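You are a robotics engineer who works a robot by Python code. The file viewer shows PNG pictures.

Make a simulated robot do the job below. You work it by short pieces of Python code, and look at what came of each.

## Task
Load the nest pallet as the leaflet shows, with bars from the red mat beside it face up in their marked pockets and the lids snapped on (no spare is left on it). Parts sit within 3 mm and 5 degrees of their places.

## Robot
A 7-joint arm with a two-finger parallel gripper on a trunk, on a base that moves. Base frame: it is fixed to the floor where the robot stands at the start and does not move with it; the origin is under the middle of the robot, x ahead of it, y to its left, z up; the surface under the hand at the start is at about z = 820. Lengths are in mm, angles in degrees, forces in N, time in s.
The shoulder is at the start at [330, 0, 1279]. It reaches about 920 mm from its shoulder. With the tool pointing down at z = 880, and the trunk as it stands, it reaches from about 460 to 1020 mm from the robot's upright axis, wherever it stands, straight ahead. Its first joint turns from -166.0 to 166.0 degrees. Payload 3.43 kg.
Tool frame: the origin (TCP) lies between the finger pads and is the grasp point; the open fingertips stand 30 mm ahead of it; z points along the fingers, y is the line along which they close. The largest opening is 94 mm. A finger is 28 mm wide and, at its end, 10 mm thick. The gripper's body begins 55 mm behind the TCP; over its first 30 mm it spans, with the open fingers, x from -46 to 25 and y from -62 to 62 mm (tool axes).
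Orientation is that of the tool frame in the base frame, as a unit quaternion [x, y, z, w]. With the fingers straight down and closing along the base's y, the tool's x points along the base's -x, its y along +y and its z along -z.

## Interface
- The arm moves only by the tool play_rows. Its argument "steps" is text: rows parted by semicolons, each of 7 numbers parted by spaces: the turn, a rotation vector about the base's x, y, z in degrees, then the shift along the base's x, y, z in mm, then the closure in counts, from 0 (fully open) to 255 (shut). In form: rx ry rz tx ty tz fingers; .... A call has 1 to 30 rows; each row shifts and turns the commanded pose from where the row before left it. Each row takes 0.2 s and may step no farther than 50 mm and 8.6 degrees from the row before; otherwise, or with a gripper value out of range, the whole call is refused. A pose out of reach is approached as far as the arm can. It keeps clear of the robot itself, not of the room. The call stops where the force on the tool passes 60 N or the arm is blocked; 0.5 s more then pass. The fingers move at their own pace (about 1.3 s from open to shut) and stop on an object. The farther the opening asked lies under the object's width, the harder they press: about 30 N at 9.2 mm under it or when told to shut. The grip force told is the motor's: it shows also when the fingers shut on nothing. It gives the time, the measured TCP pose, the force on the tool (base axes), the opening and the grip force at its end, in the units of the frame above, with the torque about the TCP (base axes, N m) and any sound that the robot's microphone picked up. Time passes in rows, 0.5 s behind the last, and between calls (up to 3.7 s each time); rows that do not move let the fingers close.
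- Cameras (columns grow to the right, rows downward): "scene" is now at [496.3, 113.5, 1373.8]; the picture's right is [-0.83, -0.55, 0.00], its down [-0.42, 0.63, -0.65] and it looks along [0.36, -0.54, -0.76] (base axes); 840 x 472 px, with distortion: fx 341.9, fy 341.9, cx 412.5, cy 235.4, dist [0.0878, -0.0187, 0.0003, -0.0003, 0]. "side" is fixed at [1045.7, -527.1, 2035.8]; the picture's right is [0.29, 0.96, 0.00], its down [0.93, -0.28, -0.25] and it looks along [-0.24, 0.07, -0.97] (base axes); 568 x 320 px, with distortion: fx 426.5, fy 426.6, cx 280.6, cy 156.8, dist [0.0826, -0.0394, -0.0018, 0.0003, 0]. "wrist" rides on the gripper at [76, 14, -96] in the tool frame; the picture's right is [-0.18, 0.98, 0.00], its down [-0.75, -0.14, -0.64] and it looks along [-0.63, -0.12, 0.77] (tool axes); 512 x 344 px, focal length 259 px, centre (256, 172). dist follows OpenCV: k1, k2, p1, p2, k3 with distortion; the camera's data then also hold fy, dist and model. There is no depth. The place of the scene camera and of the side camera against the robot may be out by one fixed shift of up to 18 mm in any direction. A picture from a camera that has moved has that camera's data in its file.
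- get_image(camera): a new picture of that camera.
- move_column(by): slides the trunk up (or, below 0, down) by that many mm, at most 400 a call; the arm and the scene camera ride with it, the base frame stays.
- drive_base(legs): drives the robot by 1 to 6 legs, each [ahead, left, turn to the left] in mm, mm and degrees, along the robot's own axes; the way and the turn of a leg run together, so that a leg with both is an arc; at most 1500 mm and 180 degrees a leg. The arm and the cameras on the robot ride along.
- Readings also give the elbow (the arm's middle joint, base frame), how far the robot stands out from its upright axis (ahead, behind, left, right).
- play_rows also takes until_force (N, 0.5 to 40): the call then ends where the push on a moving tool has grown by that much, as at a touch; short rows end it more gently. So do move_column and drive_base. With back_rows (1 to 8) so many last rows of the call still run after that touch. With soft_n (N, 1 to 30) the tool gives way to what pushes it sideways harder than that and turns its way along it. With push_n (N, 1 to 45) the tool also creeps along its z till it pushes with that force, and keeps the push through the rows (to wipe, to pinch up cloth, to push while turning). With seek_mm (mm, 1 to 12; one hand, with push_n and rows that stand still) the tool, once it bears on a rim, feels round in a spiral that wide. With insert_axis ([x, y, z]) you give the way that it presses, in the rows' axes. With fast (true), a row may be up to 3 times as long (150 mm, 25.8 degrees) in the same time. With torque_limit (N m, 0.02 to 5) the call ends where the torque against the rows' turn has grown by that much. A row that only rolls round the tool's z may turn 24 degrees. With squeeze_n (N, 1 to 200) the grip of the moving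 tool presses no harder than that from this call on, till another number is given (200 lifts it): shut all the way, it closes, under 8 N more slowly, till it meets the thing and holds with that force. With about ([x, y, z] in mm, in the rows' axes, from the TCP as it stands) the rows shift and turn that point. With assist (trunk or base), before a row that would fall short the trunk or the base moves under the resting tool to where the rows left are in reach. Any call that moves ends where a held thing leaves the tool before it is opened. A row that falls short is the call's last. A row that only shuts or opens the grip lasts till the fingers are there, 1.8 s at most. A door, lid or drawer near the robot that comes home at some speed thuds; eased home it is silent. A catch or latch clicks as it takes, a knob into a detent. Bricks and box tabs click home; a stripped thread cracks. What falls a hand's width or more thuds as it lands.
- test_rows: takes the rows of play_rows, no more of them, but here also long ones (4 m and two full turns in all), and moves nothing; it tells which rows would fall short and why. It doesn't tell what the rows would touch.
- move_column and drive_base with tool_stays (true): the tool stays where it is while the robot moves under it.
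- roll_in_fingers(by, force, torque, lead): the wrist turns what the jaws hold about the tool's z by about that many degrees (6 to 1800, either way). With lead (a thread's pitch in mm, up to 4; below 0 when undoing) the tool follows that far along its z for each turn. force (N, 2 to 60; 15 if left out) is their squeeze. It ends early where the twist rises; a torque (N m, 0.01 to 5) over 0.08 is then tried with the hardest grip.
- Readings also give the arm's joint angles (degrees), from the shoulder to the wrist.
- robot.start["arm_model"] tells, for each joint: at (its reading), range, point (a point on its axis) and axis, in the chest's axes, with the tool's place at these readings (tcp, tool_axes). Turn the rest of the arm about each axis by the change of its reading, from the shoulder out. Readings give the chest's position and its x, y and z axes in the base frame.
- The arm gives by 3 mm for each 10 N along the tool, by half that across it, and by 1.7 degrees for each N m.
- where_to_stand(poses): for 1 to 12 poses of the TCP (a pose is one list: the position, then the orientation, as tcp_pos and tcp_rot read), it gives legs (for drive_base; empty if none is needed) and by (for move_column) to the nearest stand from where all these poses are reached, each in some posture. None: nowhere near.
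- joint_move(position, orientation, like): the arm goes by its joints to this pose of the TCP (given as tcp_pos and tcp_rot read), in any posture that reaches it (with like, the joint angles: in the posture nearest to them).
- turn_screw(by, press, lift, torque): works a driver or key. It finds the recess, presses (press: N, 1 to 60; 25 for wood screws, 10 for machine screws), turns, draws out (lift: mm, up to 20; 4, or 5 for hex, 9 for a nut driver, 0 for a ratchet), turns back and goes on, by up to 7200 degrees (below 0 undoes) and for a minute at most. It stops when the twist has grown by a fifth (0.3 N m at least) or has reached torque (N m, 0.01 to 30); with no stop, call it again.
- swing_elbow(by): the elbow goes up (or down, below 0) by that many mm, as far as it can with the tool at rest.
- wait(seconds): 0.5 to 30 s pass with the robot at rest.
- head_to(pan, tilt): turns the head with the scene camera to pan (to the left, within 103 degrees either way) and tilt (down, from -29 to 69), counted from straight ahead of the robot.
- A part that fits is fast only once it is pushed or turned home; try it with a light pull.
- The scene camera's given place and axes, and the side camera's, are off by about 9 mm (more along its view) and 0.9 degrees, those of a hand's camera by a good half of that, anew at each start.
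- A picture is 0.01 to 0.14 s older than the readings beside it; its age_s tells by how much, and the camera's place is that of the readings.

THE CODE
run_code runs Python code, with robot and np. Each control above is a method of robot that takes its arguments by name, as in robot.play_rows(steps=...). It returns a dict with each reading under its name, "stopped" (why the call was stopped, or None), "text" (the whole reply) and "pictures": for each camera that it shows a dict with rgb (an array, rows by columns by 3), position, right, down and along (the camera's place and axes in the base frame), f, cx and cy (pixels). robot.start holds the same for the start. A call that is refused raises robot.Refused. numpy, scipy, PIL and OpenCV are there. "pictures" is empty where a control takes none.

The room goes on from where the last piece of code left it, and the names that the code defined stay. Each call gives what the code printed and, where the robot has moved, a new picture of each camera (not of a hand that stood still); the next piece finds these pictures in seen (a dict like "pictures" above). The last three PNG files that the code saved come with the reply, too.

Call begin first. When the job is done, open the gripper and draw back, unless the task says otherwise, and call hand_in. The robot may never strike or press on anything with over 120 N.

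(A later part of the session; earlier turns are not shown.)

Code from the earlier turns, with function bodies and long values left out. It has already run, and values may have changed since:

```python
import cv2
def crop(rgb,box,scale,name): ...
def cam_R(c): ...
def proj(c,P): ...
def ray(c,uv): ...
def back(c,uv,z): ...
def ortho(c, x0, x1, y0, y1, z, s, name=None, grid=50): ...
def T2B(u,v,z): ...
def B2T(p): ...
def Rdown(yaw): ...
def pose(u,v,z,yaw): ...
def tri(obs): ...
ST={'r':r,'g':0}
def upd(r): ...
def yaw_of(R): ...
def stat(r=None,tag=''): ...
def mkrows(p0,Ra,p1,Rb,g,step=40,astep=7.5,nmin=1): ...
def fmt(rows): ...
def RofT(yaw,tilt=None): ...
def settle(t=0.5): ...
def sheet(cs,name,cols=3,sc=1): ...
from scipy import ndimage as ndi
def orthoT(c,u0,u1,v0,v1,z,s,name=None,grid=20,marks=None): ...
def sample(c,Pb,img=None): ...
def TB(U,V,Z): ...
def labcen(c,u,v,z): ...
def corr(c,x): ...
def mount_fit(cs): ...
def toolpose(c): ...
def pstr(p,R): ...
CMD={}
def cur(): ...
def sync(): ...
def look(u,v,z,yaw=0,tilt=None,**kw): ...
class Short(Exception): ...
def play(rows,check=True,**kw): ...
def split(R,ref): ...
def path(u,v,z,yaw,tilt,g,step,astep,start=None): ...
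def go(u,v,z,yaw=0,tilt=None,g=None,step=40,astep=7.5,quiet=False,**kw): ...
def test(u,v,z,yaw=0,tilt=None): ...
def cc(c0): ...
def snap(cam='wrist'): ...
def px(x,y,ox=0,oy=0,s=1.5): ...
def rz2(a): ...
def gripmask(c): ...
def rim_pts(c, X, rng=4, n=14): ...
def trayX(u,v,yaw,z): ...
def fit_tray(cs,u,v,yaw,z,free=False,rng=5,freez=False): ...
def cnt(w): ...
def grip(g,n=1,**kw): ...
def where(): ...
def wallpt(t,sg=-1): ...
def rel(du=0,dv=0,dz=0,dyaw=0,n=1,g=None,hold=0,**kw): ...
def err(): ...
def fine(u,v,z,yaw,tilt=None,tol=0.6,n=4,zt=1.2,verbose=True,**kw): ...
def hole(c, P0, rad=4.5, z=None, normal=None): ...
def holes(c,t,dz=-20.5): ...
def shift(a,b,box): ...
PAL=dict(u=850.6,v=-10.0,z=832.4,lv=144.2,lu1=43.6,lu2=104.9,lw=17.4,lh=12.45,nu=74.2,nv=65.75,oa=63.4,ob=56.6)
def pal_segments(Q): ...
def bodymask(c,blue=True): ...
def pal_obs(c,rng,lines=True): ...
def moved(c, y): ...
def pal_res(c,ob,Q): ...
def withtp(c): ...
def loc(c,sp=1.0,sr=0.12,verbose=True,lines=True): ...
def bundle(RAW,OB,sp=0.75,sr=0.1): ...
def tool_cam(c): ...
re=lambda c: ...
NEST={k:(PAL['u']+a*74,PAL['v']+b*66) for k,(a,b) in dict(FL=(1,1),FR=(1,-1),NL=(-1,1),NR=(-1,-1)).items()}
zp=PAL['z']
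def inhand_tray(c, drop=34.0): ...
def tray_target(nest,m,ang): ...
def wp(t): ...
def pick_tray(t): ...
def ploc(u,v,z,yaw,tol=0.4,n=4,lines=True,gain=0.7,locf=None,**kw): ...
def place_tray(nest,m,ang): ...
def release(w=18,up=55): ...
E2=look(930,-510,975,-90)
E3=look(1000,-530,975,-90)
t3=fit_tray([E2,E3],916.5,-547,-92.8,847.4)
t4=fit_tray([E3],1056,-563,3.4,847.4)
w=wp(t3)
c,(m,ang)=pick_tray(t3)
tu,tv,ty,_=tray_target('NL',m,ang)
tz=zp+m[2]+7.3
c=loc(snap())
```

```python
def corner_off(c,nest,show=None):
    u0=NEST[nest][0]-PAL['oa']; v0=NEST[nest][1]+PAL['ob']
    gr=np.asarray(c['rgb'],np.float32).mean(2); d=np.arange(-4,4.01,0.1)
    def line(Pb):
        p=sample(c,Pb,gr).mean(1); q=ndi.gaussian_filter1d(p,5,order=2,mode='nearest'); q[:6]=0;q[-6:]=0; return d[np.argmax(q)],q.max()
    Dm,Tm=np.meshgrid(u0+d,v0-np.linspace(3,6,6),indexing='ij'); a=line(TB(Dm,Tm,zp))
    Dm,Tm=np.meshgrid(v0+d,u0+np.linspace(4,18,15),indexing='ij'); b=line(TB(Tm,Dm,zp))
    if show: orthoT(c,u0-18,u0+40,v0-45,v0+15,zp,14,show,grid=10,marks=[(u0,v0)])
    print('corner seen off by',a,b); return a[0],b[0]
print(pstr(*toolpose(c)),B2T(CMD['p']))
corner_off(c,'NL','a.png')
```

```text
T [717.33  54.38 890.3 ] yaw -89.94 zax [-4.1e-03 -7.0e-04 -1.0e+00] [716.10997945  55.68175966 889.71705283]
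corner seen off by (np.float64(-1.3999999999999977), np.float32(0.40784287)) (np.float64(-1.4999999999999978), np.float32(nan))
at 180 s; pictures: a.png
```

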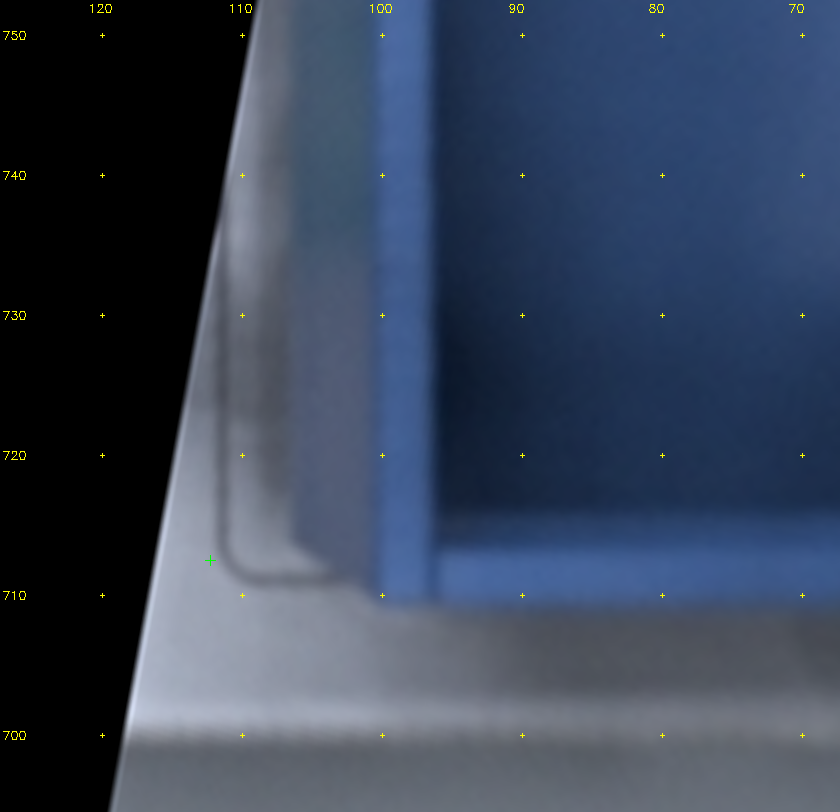

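```python
def corner_off(c,nest,show=None):
    u0=NEST[nest][0]-PAL['oa']; v0=NEST[nest][1]+PAL['ob']
    gr=np.asarray(c['rgb'],np.float32).mean(2); d=np.arange(-4,3.01,0.1)
    def line(Pb):
        p=np.nanmean(sample(c,Pb,gr),1); ok=~np.isnan(p); p=np.interp(d,d[ok],p[ok]); q=ndi.gaussian_filter1d(p,4,order=2,mode='nearest'); q[:6]=0;q[-6:]=0; return d[np.argmax(q)]
    Dm,Tm=np.meshgrid(u0+d,v0-np.linspace(3.5,6,6),indexing='ij'); a=line(TB(Dm,Tm,zp))
    Dm,Tm=np.meshgrid(v0+d,u0+np.linspace(3,10,15),indexing='ij'); b=line(TB(Tm,Dm,zp))
    if show: orthoT(c,u0-18,u0+40,v0-45,v0+15,zp,10,show,grid=10,marks=[(u0,v0),(u0+a,v0+b)])
    p=B2T(toolpose(c)[0])-[a,b,0]; print('corner off %.2f %.2f'%(a,b),'tcp',p.round(2)); return p
rel(-2.4,0.4,0); settle(); c=snap(); p=corner_off(c,'NL','a.png')
d=np.array([tu,tv])-p[:2]
if np.linalg.norm(d)<1.0:
    r=rel(d[0]*.7,d[1]*.7,-2); r=rel(dz=-18,n=9,until_force=5); stat(); c=snap(); crop(c['rgb'],(200,0,512,220),3,'b.png')
```

```text
corner off -0.20 -1.10 tcp [716.42  55.99 890.5 ]
 t 184.4 T [714.7  56.6 873.2] yaw -89.8 zax [-0.003 -0.001 -1.   ] F [ 0.7 -0.4 -0.7] M [-0.01  0.01 -0.03] w 2.3 gf 30.1 stop stopped in row 9: the force on the tool changed by as much as was asked; the commanded pose now lies on the row's line, as far along as the tool got {}
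at 184 s; pictures: scene, wrist, side, a.png, b.png
```

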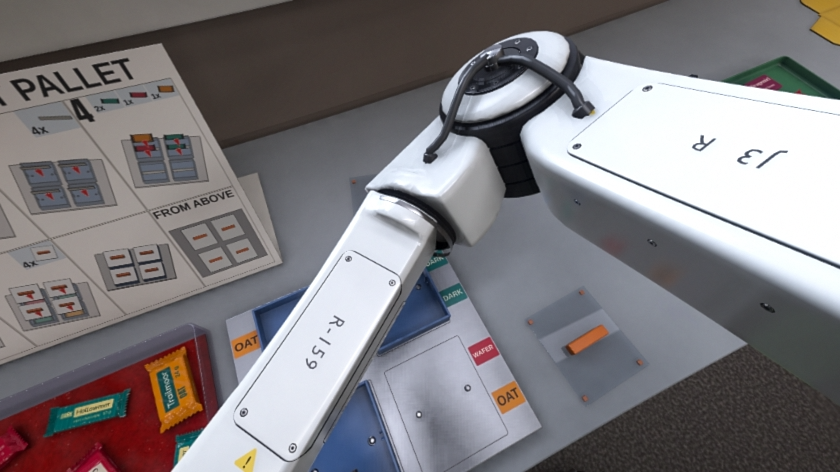

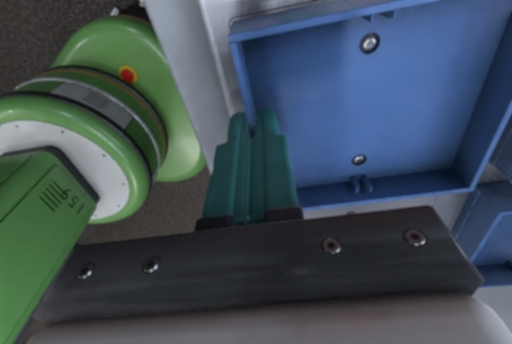

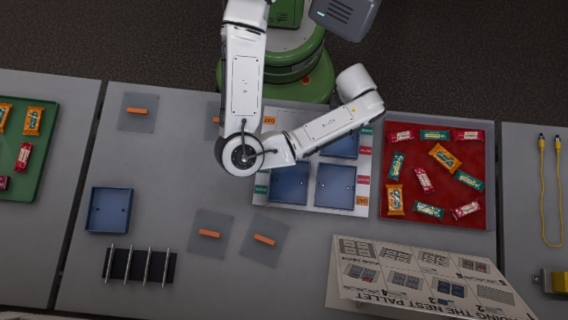

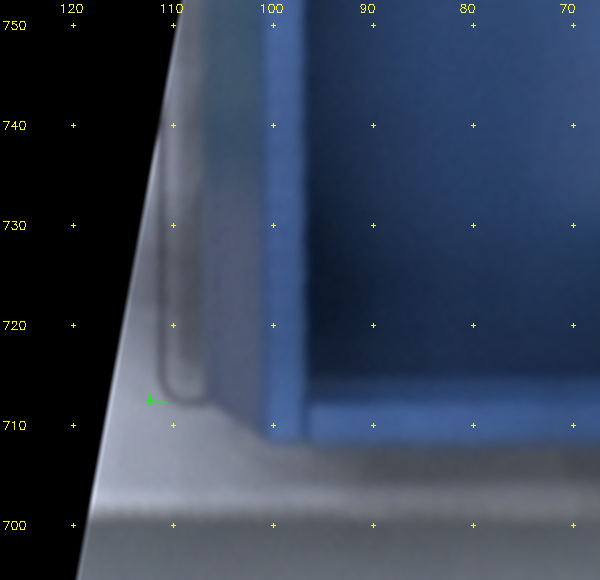

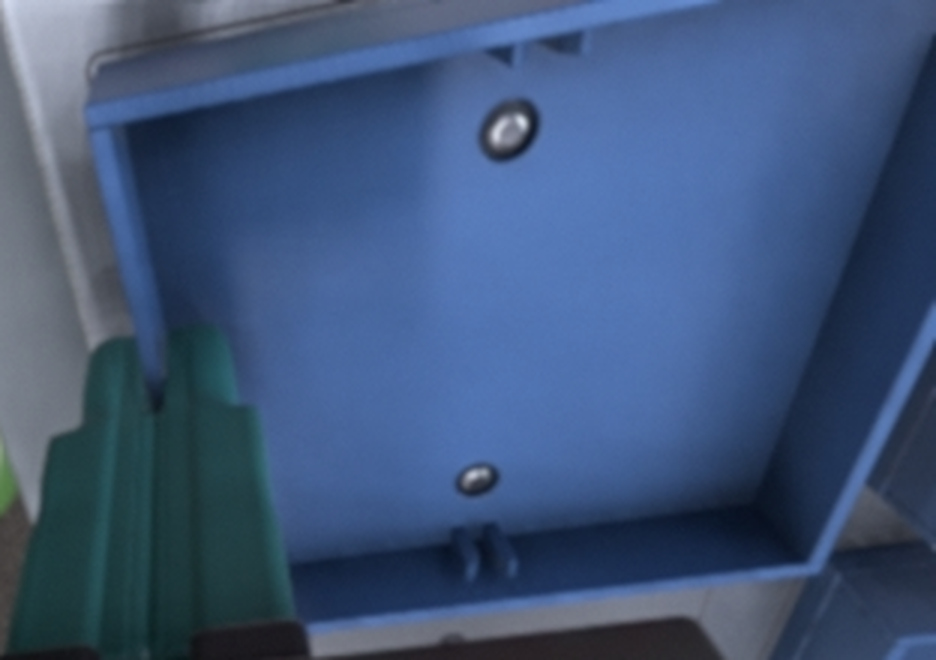

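```python
release()
go(800,-100,970,-90); print(ST['r']['joint angles'],ST['r']['elbow'])
w=wp(t4); go(w[0],w[1],970,t4[2]-90); print(ST['r']['joint angles'],ST['r']['elbow'])
c,(m,ang)=pick_tray(t4)
```

```text
t 187.0 T [714.5  56.7 928.8] yaw -89.7 zax [ 0.  0. -1.] F [ 0.5 -0.3 -0.3] M [ 0.    0.02 -0.03] w 18.3 gf 0.0 stop None {}
 t 188.5 T [795.9 -99.7 970.3] yaw -90.3 zax [-0.003 -0.001 -1.   ] F [0.5 0.2 0.4] M [ 0.01  0.01 -0.03] w 18.3 gf 0.1 stop None {}
[41.2, 86.9, -111.2, 140.7, -108.5, 79.3, 12.4] [659.7, -721.9, 1250.5]
 t 191.5 T [ 994.9 -565.5  969.9] yaw -86.5 zax [-0.     0.007 -1.   ] F [-0.4 -0.9  0.2] M [0.03 0.01 0.01] w 18.3 gf 0.1 stop None {}
[80.7, 95.0, -114.3, 75.7, -78.1, 68.0, -101.6] [415.4, -775.4, 1292.4]
tray [1056.91 -562.95    3.53  847.4    60.5    53.  ] n [[12, 14, 3, 8]] rms 0.10
rel [  2.4   -0.16 -28.2 ] 0.27
 t 196.2 T [ 997.2 -566.   861.6] yaw -86.1 zax [ 0.001 -0.003 -1.   ] F [ 0.1 -0.2  0.7] M [ 0.01  0.01 -0.02] w 24.4 gf 0.2 stop None {}
 t 197.7 T [ 997.5 -566.4  861.7] yaw -86.1 zax [ 0.001 -0.003 -1.   ] F [ 0.1  0.  -0.5] M [ 0.07 -0.04 -0.01] w 2.4 gf 30.0 stop None {}
 t 200.1 T [ 995.9 -567.5  925.5] yaw -86.1 zax [-0.004 -0.002 -1.   ] F [ 0.4 -0.3 -1.5] M [-0.02  0.11  0.01] w 2.4 gf 30.5 stop None {}
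in hand [6.000e-02 6.038e+01 3.385e+01] ang 0.49 dist 70.02
at 200 s; pictures: scene, wrist, side
```

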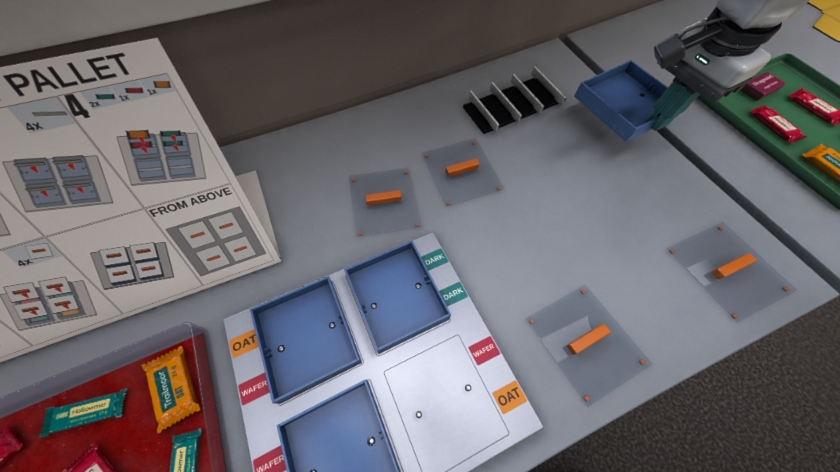

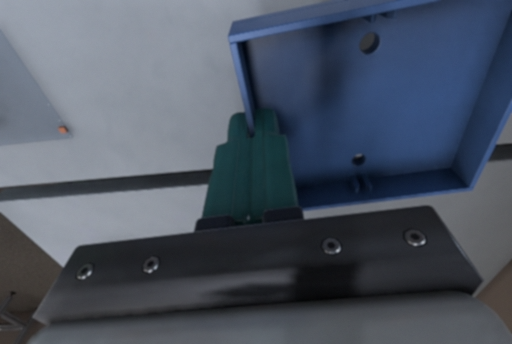

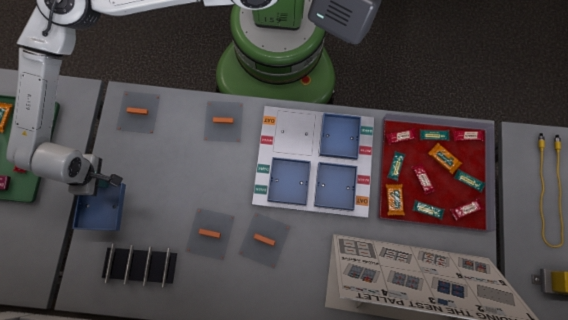

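```python
go(860,-330,935,-90)
go(800,-76,925,-90); settle(); c=loc(snap()); CMD['p'],CMD['R']=c['tp']; m,ang=inhand_tray(c)
if abs(ang-0.1)>0.25: ang=0.1; m=np.array([0.3,60.15,33.6])
tu,tv,ty,_=tray_target('NR',m,ang); tz=zp+m[2]+7.3; print(tu,tv,ty,tz)
go(tu,tv,925,ty); go(tu,tv,tz+15,ty,step=15); print(ST['r']['joint angles'],ST['r']['elbow'])
for i in range(3):
    settle(); c=snap(); p=corner_off(c,'NR','a.png'); d=np.array([tu,tv])-p[:2]
    if np.linalg.norm(d)<0.8 or i==2: break
    rel(d[0]*.8,d[1]*.8,0)
print(d,pstr(*toolpose(c)))
```

```text
t 202.0 T [ 859.3 -329.6  934.6] yaw -89.8 zax [ 0.001 -0.003 -1.   ] F [-0.3  0.3 -1.2] M [-0.04  0.09  0.01] w 2.4 gf 30.0 stop None {}
 t 204.0 T [799.2 -74.1 926.2] yaw -90.0 zax [-0.001  0.003 -1.   ] F [-0.3  0.1 -1.7] M [-0.01  0.08 -0.01] w 2.4 gf 29.8 stop None {}
loc T [799.42 -75.41 926.37] yaw -89.99 zax [-3.0e-04  2.6e-03 -1.0e+00] | d [-1.13 -0.93 -0.31] n 18 rms 0.07 sd [0.28 0.23 0.39]
in hand [-0.79 59.1  33.86] ang 0.30 dist 69.99
717.1034953386628 -75.4466787946308 -89.7016335262517 874.8730361105652
 t 205.4 T [714.4 -74.9 923.2] yaw -90.1 zax [-0.003 -0.005 -1.   ] F [-0.2 -0.1 -0.9] M [0.   0.07 0.01] w 2.4 gf 30.3 stop None {}
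 t 206.5 T [715.2 -73.3 887.6] yaw -90.1 zax [-0.006 -0.006 -1.   ] F [ 0.3  0.1 -1.4] M [0.01 0.1  0.03] w 2.4 gf 30.0 stop None {}
[34.8, 68.6, -123.9, 142.2, -129.0, 88.3, 24.9] [677.7, -673.4, 1126.7]
corner off -0.20 -0.40 tcp [715.56 -75.09 887.27]
corner off 0.70 -1.40 tcp [716.78 -74.38 888.13]
corner off 0.20 0.10 tcp [717.41 -75.82 888.21]
[-0.30800662  0.37156576] T [717.61 -75.72 888.21] yaw -90.08 zax [-0.0053 -0.0032 -1.    ]
at 209 s; pictures: scene, wrist, side, a.png
```

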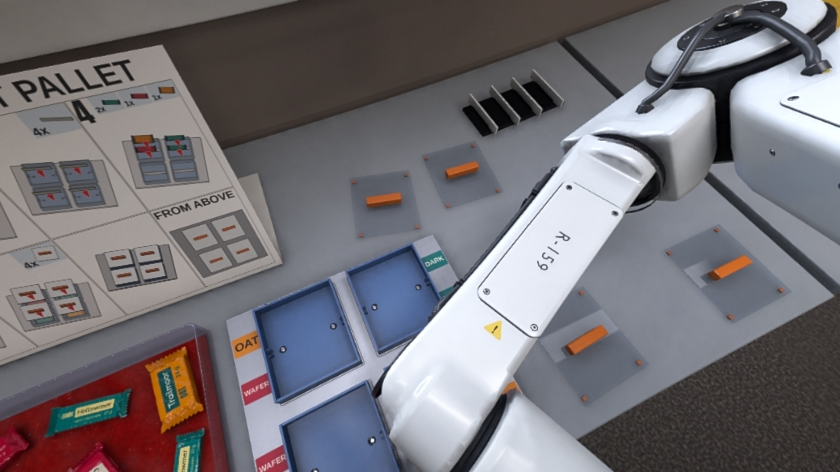

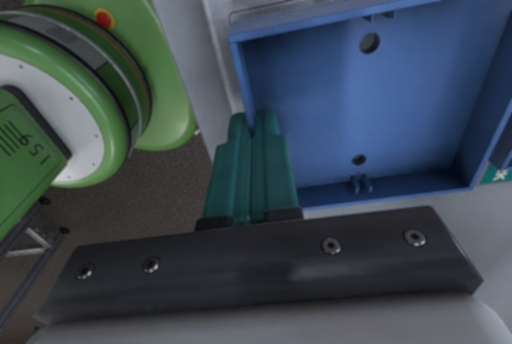

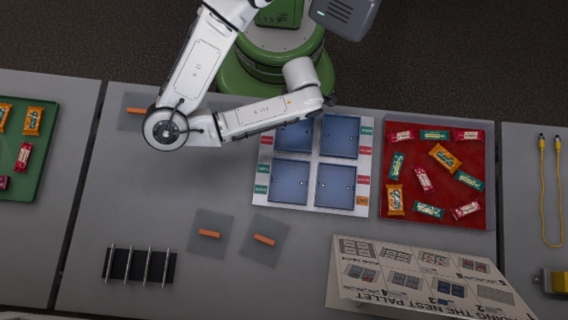

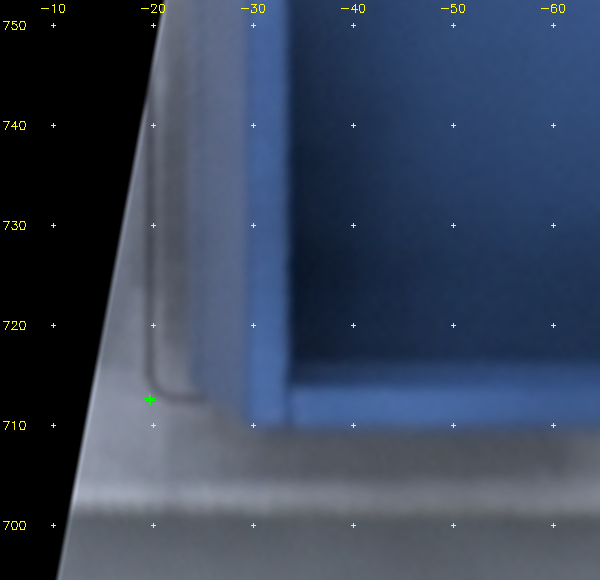

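```python
m,ang=inhand_tray(re(c)); tu,tv,ty,_=tray_target('NR',m,0.1); d=np.array([tu,tv])-p[:2]; print(tu,tv,d)
rel(d[0]*.9,d[1]*.9,0); settle(); c=snap(); p=corner_off(c,'NR'); d=np.array([tu,tv])-p[:2]; print(d)
if np.linalg.norm(d)<1.2:
    r=rel(d[0]*.6,d[1]*.6,-1); r=rel(dz=-18,n=9,until_force=5); stat(); c=snap(); crop(c['rgb'],(200,0,512,220),3,'b.png')
```

```text
in hand [ 0.23 60.18 33.28] ang 0.20 dist 70.08
716.0274023964879 -76.25879725450396 [-1.38409956 -0.4405527 ]
corner off -1.00 -0.60 tcp [716.94 -76.62 889.01]
[-0.91169008  0.36096897]
 t 212.6 T [715.7 -74.5 874.6] yaw -89.8 zax [-0.001 -0.004 -1.   ] F [-0.5  0.3 -1.8] M [0.03 0.03 0.02] w 2.4 gf 30.5 stop stopped in row 9: the force on the tool changed by as much as was asked; the commanded pose now lies on the row's line, as far along as the tool got {}
at 213 s; pictures: scene, wrist, side, b.png
```

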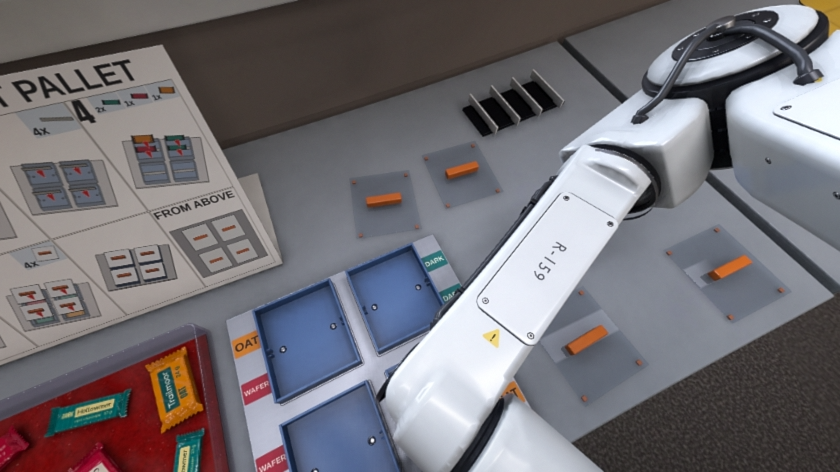

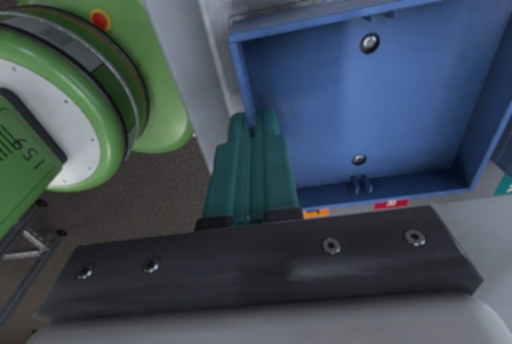

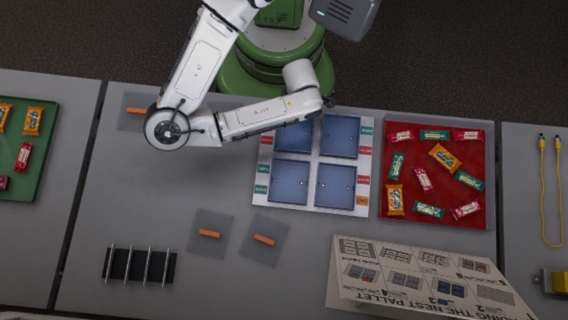

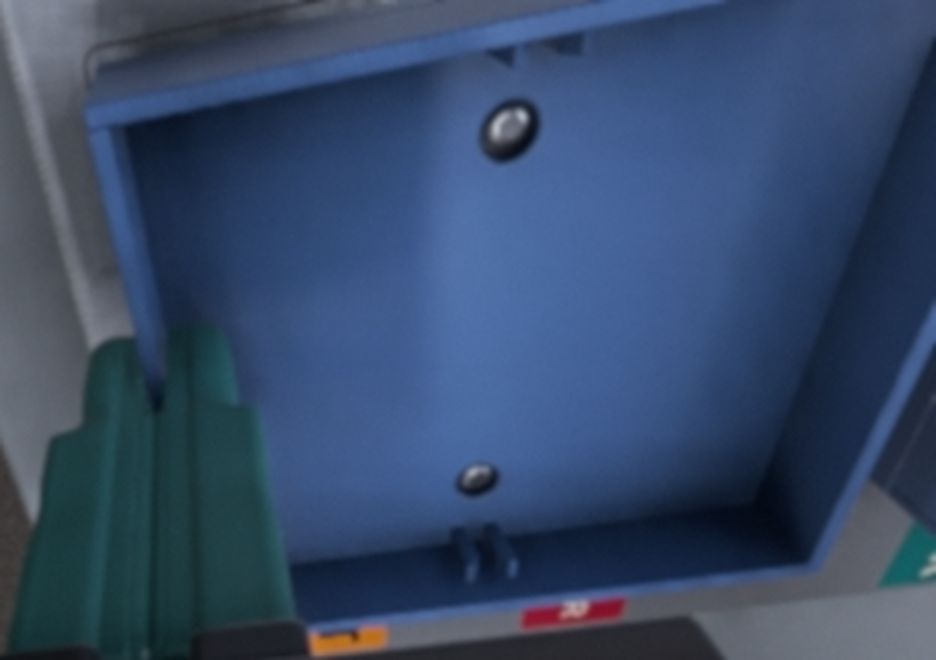

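```python
release()
F1=loc(look(800,-10,1010,0,[0,15,0],g=0)); F2=loc(look(920,-10,1010,0,[0,15,0]))
TR={}
for k in NEST: TR[k]=fit_tray([F1,F2],*NEST[k],0,861.2,freez=True)
go(980,-250,1000,-30)
G1=look(1140,-430,960,-30); print(ST['r']['joint angles'],ST['r']['elbow'])
sheet([F1,F2,G1],'a.png',cols=2,sc=1.5)
for v in (-390,-540): test(1200,v,865,0)
```

```text
t 215.3 T [714.3 -75.2 927.1] yaw -89.8 zax [-0.001 -0.004 -1.   ] F [ 0.8 -0.1 -0.1] M [0.01 0.02 0.03] w 18.4 gf 0.1 stop None {}
T [ 801.91  -10.3  1008.83] yaw -0.14 zax [-0.262   0.0056 -0.9651] | read [ 801.8   -8.7 1008.8]
loc T [ 801.69   -9.16 1008.6 ] yaw -0.14 zax [-0.2619  0.0068 -0.9651] | d [-0.22  1.14 -0.23] n 21 rms 0.16 sd [0.4  0.56 0.22]
T [ 920.93   -8.53 1007.84] yaw -0.17 zax [-0.2596  0.0062 -0.9657] | read [ 921.    -9.8 1009.7]
loc T [ 921.12   -9.12 1008.77] yaw -0.21 zax [-0.2602  0.0052 -0.9655] | d [ 0.19 -0.59  0.93] n 20 rms 0.14 sd [0.44 0.5  0.21]
tray [9.2429e+02 5.5800e+01 4.0000e-02 8.6107e+02 6.0500e+01 5.3000e+01] n [[0, 2, 0, 6], [8, 13, 7, 4]] rms 0.26
tray [ 9.2462e+02 -7.6650e+01  2.5000e-01  8.6056e+02  6.0500e+01  5.3000e+01] n [[0, 5, 6, 1], [13, 14, 11, 6]] rms 0.31
tray [7.7648e+02 5.6430e+01 2.7000e-01 8.6199e+02 6.0500e+01 5.3000e+01] n [[6, 0, 8, 11]] rms 0.33
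tray [ 7.7677e+02 -7.6500e+01 -5.0000e-02  8.6059e+02  6.0500e+01  5.3000e+01] n [[11, 14, 12, 8], [14, 0, 1, 3]] rms 0.39
 t 222.4 T [ 978.6 -250.2  996.8] yaw -29.7 zax [-0.004  0.006 -1.   ] F [-0.2 -0.1 -0.4] M [-0.01 -0.    0.03] w 93.6 gf 0.1 stop None {}
T [1139.59 -429.66  957.18] yaw -30.07 zax [-0.0012  0.0048 -1.    ] | read [1139.8 -429.1  958. ]
[56.7, 85.7, -104.9, 60.4, -86.1, 75.0, -146.0] [572.0, -760.1, 1246.4]
would fall short: row 3, 4 (row 3: joint 7 at its end (1 is at the shoulder); short by 4.0 mm and 1.0 degrees; another posture of the arm reaches the last pose; with assist the robot looks for a place from which the rows are in reach)
would fall short: row 2, 3, 4 (row 2: joint 7 at its end (1 is at the shoulder); short by 11.0 mm and 2.0 degrees; the last pose is in reach with the trunk moved by -100.0 mm; with assist the robot looks for a place from which the rows are in reach)
at 225 s; pictures: scene, wrist, side, a.png
```

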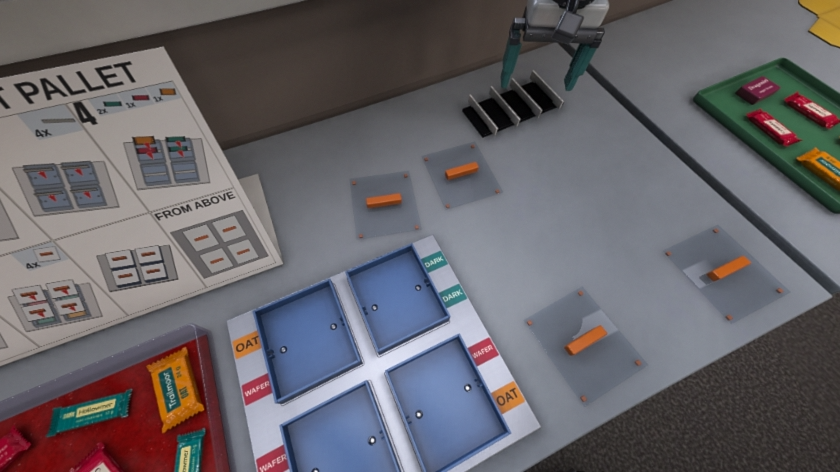

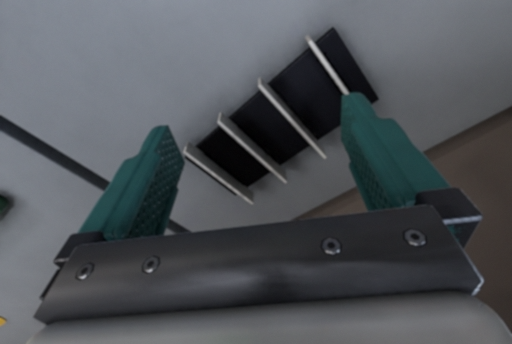

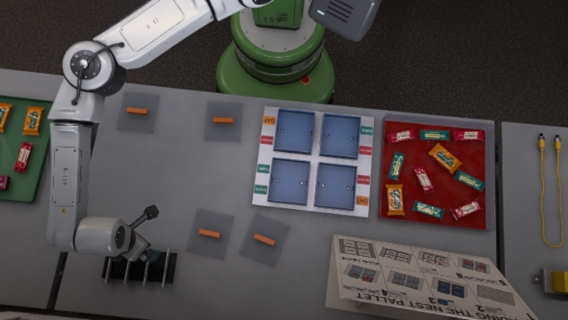

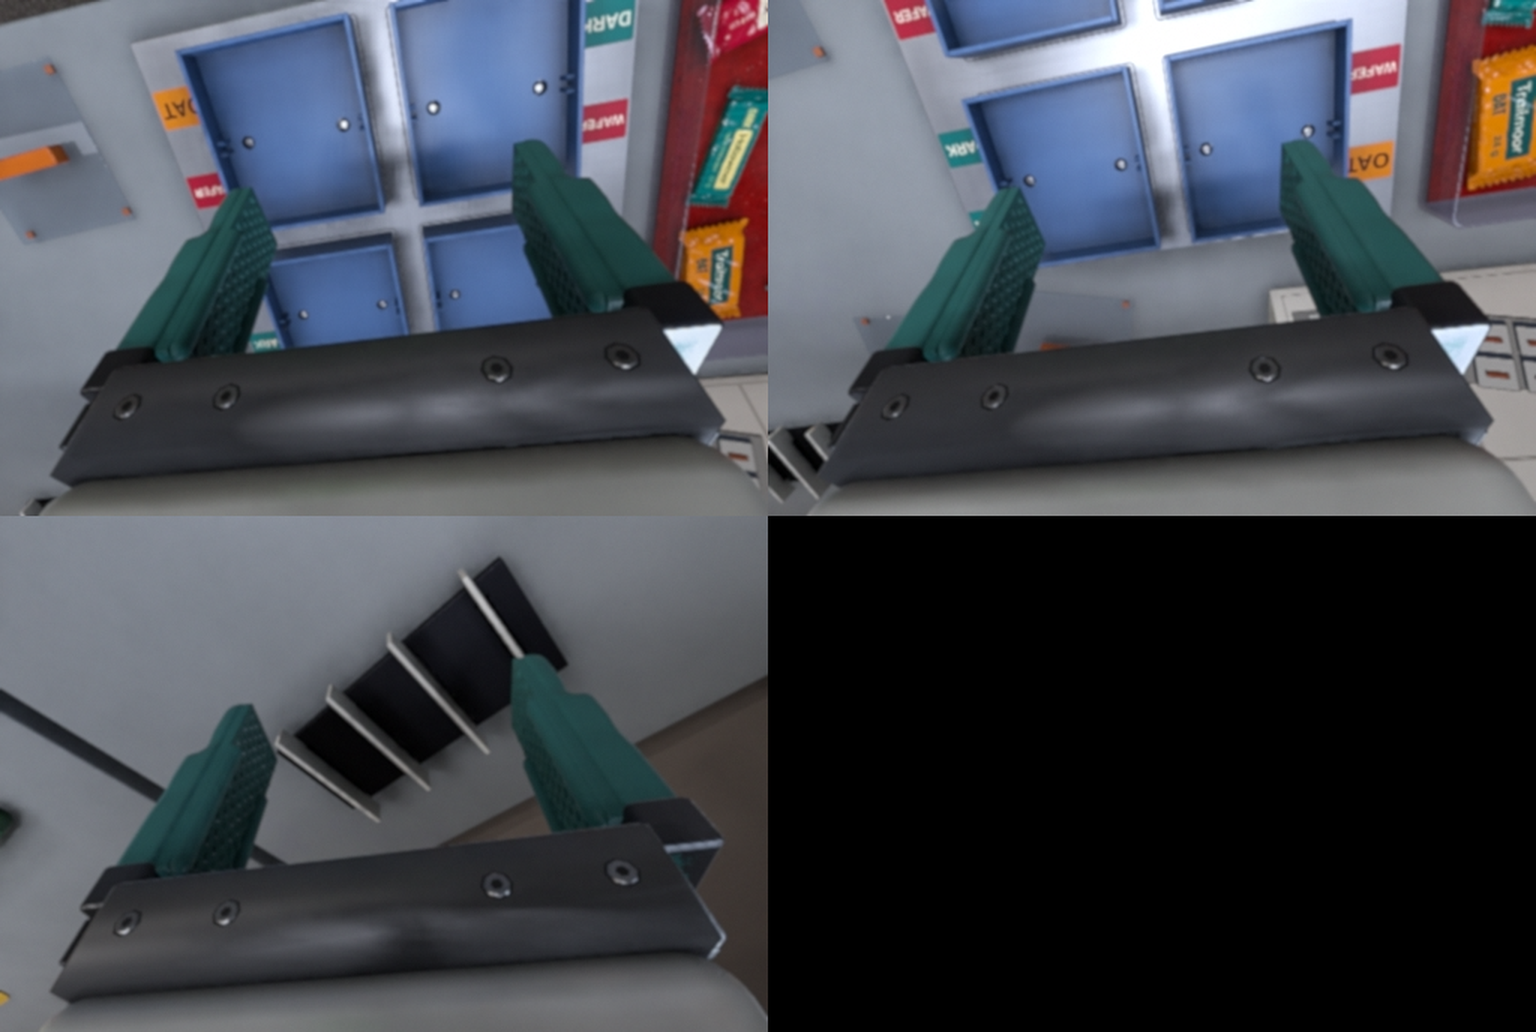

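```python
print('back edge',B2T(back(G1,[(310,215),(505,108)],820)).round())
G2=look(1190,-400,950,-90)
G3=look(1170,-470,930,-60); print(ST['r']['joint angles'],ST['r']['elbow'])
sheet([G1,G2,G3],'a.png',cols=2,sc=1.5)
upd(robot.head_to(pan=-20,tilt=40))
```

```text
back edge [[1339. -501.  820.]
 [1328. -268.  820.]]
T [1189.36 -400.42  949.66] yaw -89.85 zax [-0.      0.0031 -1.    ] | read [1188.9 -399.4  949.2]
T [1171.83 -470.17  929.23] yaw -59.96 zax [ 6.0e-04  2.4e-03 -1.0e+00] | read [1171.7 -469.4  928.5]
[50.2, 81.6, -104.7, 40.6, -84.1, 74.1, -129.1] [609.9, -748.0, 1220.7]
at 231 s; pictures: scene, wrist, side, a.png
```

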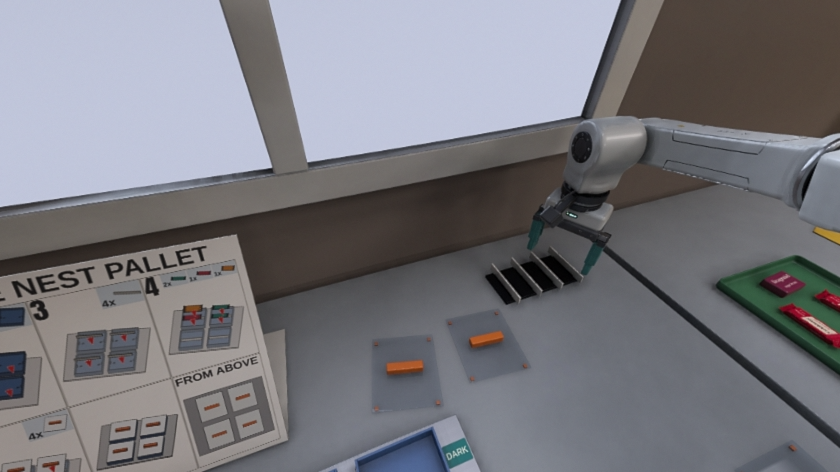

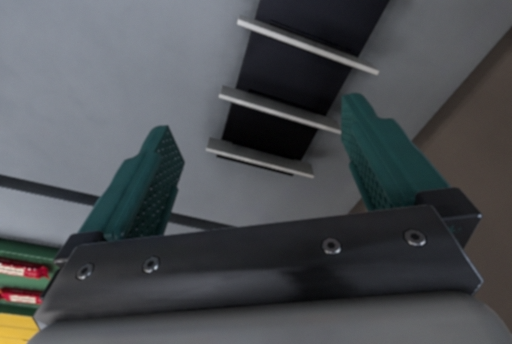

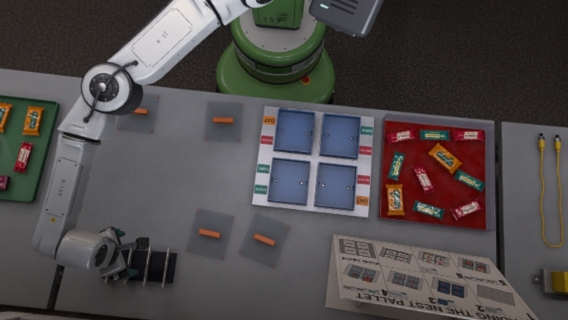

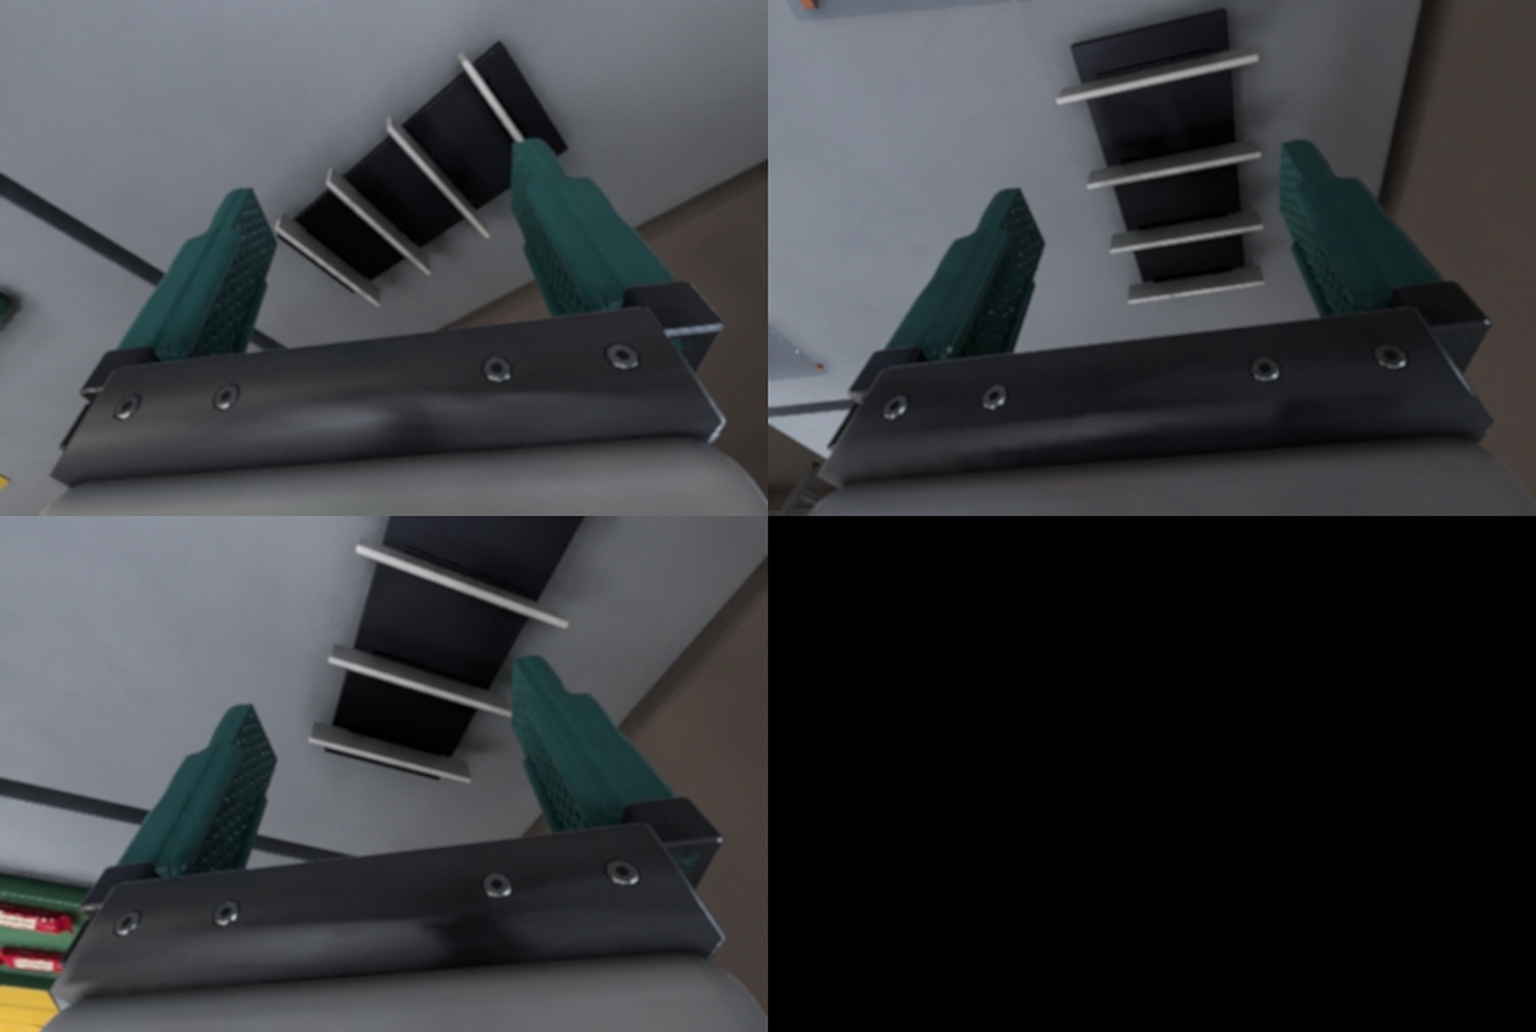

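```python
g1=lambda x,y:(G1,px(x,y)); g2=lambda x,y:(G2,px(x,y,768)); g3=lambda x,y:(G3,px(x,y,0,516))
for obs in [[g1(461,57),g2(1057,102)],[g1(390,122),g2(1088,187),g3(357,550)],[g1(488,236),g2(1261,155),g3(568,625)],[g1(329,179),g2(1112,251),g3(330,659)],[g1(430,272),g2(1263,228)],[g1(277,226),g2(1129,302),g3(310,741)],[g1(379,304),g2(1263,284),g3(470,780)]]:
    X,e=tri(obs); print(B2T(X).round(1),e)
go(1000,-300,1000,-60)
r=upd(robot.drive_base(legs=[[25,-200,0]])); print(r['text']); settle(1); sync(); stat()
upd(robot.head_to(pan=5,tilt=55))
for v in (-390,-540): test(1200,v,865,0)
```

```text
[1142.  -381.4  842.3] [array([-0.2,  0.4]), array([-0.2, -0.3])]
[1144.7 -430.8  843.7] [array([-0.9,  2.5]), array([ 0.1, -1.1]), array([-1.4, -2.4])]
[1245.5 -427.8  846.7] [array([0.4, 0.5]), array([ 0.3, -0.2]), array([-1.4, -0.3])]
[1146.7 -480.8  844.4] [array([-0.6,  1.4]), array([-0.1, -0.6]), array([-0.4, -1.1])]
[1245.9 -477.2  847.1] [array([-0.2,  0.7]), array([-0.4, -0.8])]
[1148.  -530.8  846. ] [array([-0.4,  1. ]), array([0.4, 0.1]), array([-0.4, -1.6])]
[1246.1 -525.7  848.9] [array([0.2, 0.7]), array([ 0.1, -0.4]), array([-0.8, -0.3])]
 t 232.6 T [ 998.6 -299.7 1000.9] yaw -59.9 zax [ 0.003  0.003 -1.   ] F [-1.  -0.3  0.4] M [0.03 0.   0.02] w 93.6 gf 0.1 stop None {}
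time_s: 234.5
tcp_pos: [746.2, -862.0, 1000.2]
tcp_rot: [0.663, 0.748, 0.002, 0.0]
wrist_force: [0.2, 0.6, 0.3]
wrist_torque: [-0.02, 0.01, 0.01]
gripper_width: 93.6
grasp_force: 0.1
joint angles: [67.5, 92.9, -105.0, 106.1, -91.2, 74.6, -81.4]
elbow: [447.2, -971.2, 1293.6]
trunk travel left (down, up): [-479.0, 131.0]
robot x, y, heading: [109.9, -474.1, -22.7]
stands out: [829.0, 450.0, 325.0, 405.0]
chest position: [413.1, -601.5, 1283.6]
chest axes: [[0.921, -0.3896, -0.0002], [0.3896, 0.921, 0.0001], [0.0001, -0.0002, 1.0]]
head pan, tilt: [-20.1, 40.0]
 t 235.5 T [1023.7 -501.9 1000.3] yaw -60.1 zax [ 0.001  0.004 -1.   ] F [ 0.2  0.1 -0.8] M [-0.01 -0.    0.03] w 93.6 gf 0.0 stop None {}
every row is in reach
every row is in reach
at 237 s; pictures: scene, wrist, side
```

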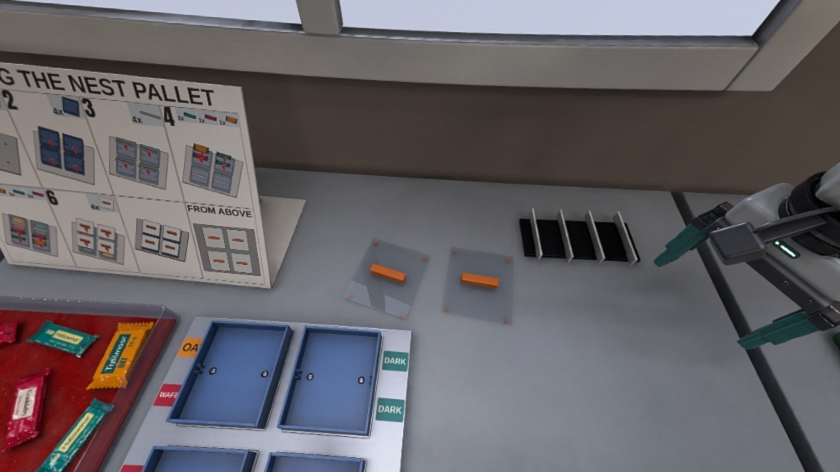

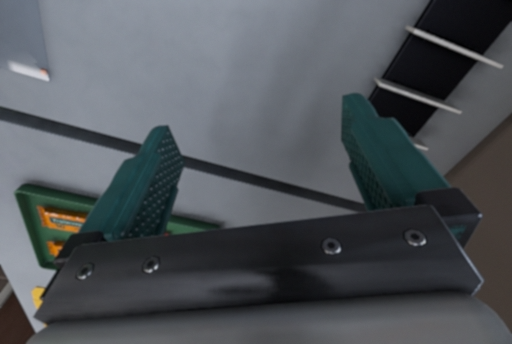

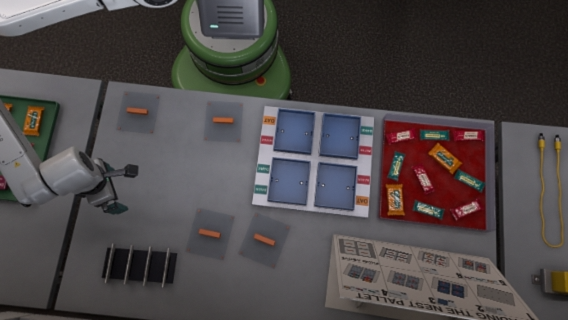

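```python
go(1150,-380,960,-60)
H1=look(1190,-350,915,-88); 
H2=look(1193,-300,905,-88)
H3=look(1150,-380,915,2,g=cnt(40)); 
H4=look(1193,-379.5,890,2,g=cnt(24),step=15); print(ST['r']['joint angles'],ST['r']['elbow'])
sheet([H1,H2,H3,H4],'a.png',cols=2,sc=1.5)
```

```text
t 238.2 T [1147.  -378.5  960.9] yaw -60.4 zax [-0.001  0.003 -1.   ] F [-0.8  0.1  0. ] M [ 0.02 -0.01  0.02] w 93.6 gf 0.0 stop None {}
T [1188.7  -349.84  915.48] yaw -88.23 zax [-0.0035 -0.0019 -1.    ] | read [1189.4 -349.9  915.5]
T [1191.32 -300.14  906.61] yaw -88.24 zax [-0.0029 -0.0025 -1.    ] | read [1191.7 -299.   907.1]
T [1147.97 -379.38  916.28] yaw 2.00 zax [ 0.0013  0.0012 -1.    ] | read [1151.2 -378.3  916.8]
T [1191.28 -377.44  891.71] yaw 2.02 zax [ 2.9e-03  1.0e-04 -1.0e+00] | read [1191.8 -378.9  890.7]
[33.1, 80.3, -107.7, 62.2, -90.6, 69.8, -151.2] [645.7, -881.6, 1211.0]
at 246 s; pictures: scene, wrist, side, a.png
```

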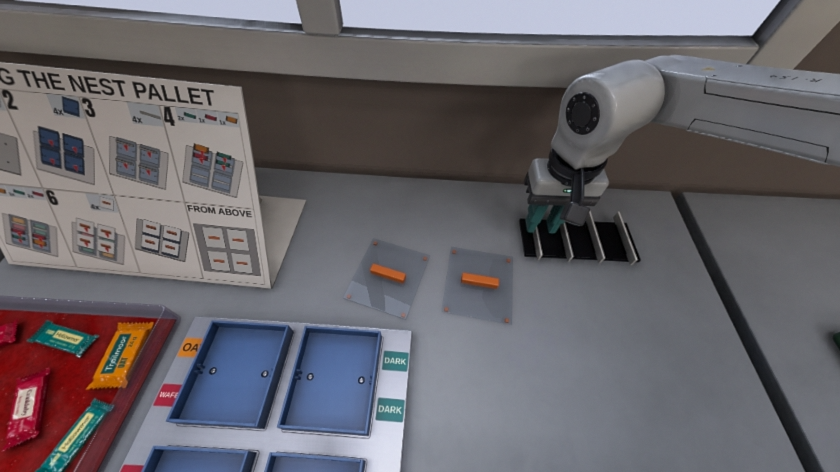

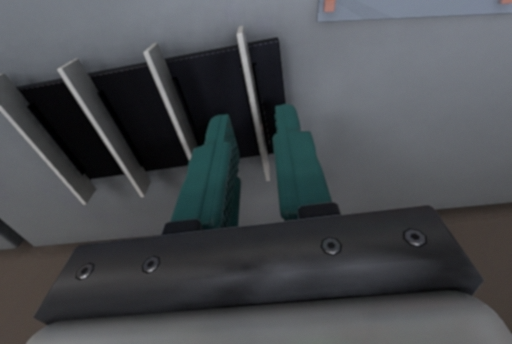

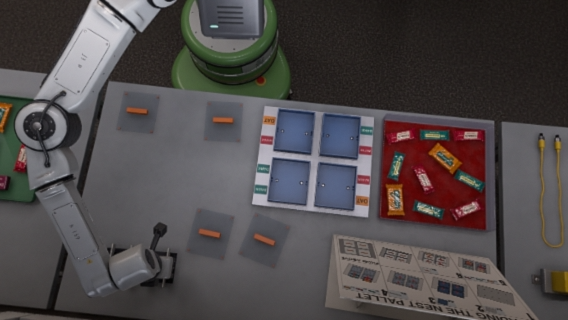

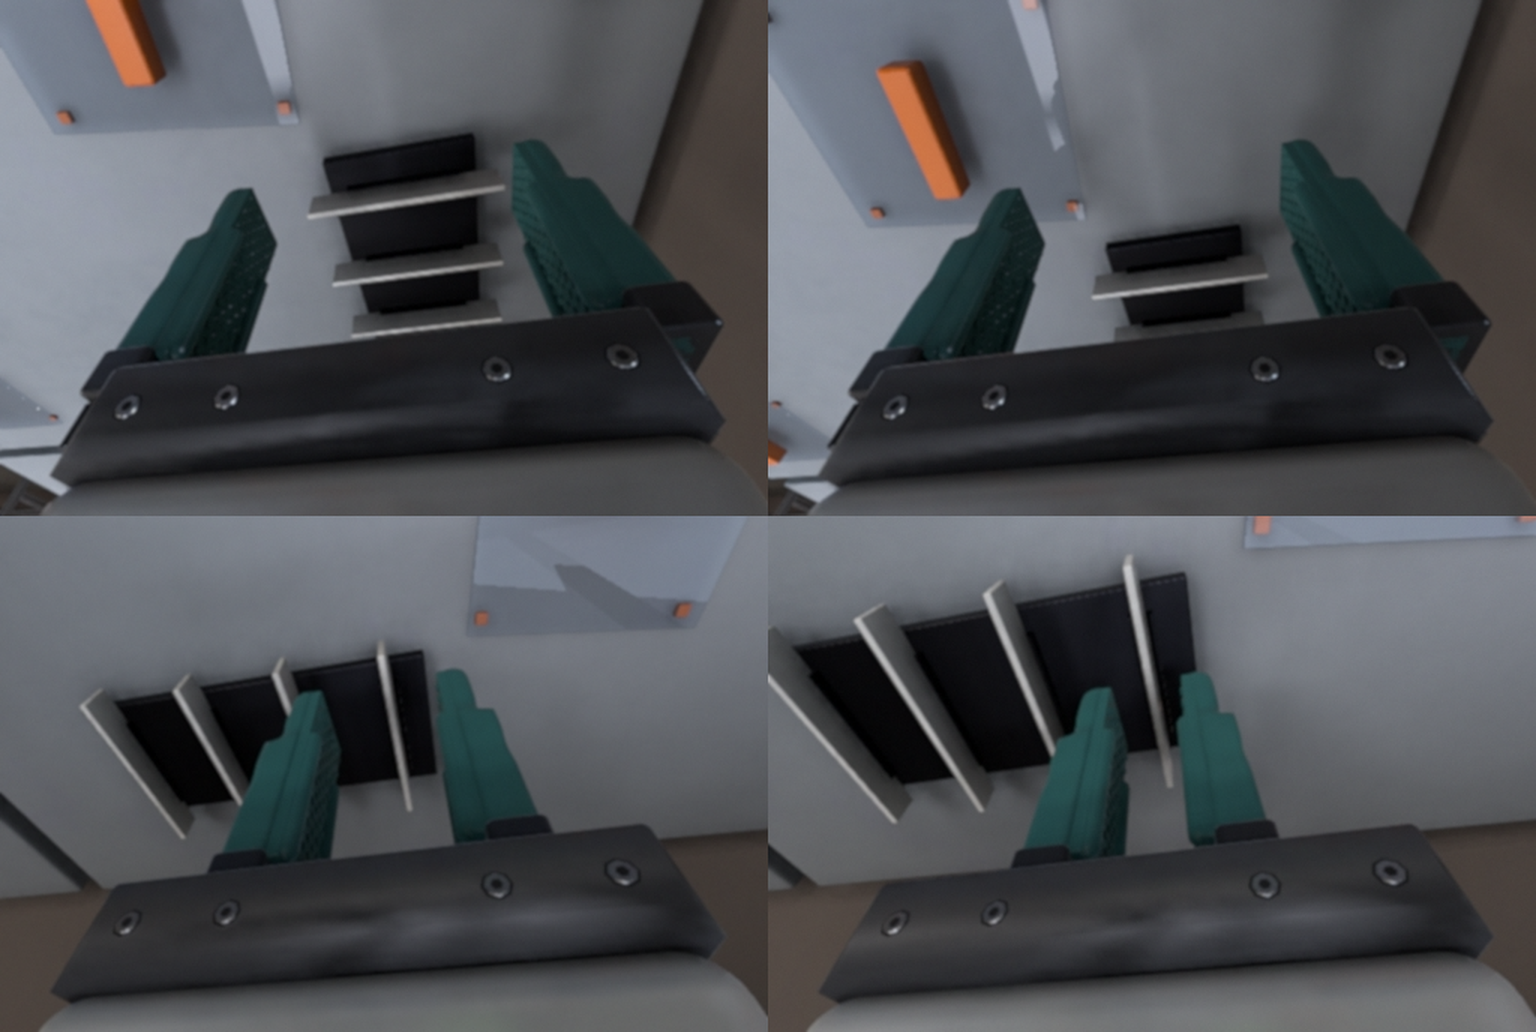

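```python
def zoom(c,box,s=8,gam=1.0,marks=None):
    x0,y0,x1,y1=box; a=np.asarray(c['rgb'])[y0:y1,x0:x1].astype(np.float32)/255
    im=(cv2.resize(a,None,fx=s,fy=s,interpolation=cv2.INTER_CUBIC).clip(0,1)**gam*255).astype(np.uint8)
    for x in range(int(np.ceil(x0/10)*10),x1,10):
        q=int((x-x0+.5)*s); cv2.line(im,(q,0),(q,8),(255,255,0),1); cv2.putText(im,str(x),(q-12,20),0,0.4,(255,255,0),1)
        for y in range(int(np.ceil(y0/10)*10),y1,10): cv2.circle(im,(q,int((y-y0+.5)*s)),1,(255,255,0),-1)
    for y in range(int(np.ceil(y0/10)*10),y1,10):
        q=int((y-y0+.5)*s); cv2.putText(im,str(y),(2,q+4),0,0.4,(255,255,0),1)
    if marks is not None:
        for m in marks: cv2.drawMarker(im,(int((m[0]-x0+.5)*s),int((m[1]-y0+.5)*s)),(255,0,0),cv2.MARKER_CROSS,9,1)
    return im
sheet([zoom(H1,(190,85,350,155),8,0.55),zoom(H2,(200,140,360,210),8,0.55)],'a.png',cols=1)
sheet([zoom(H4,(130,15,300,195),6,0.55)],'b.png',cols=1)
```

```text
at 246 s; pictures: a.png, b.png
```

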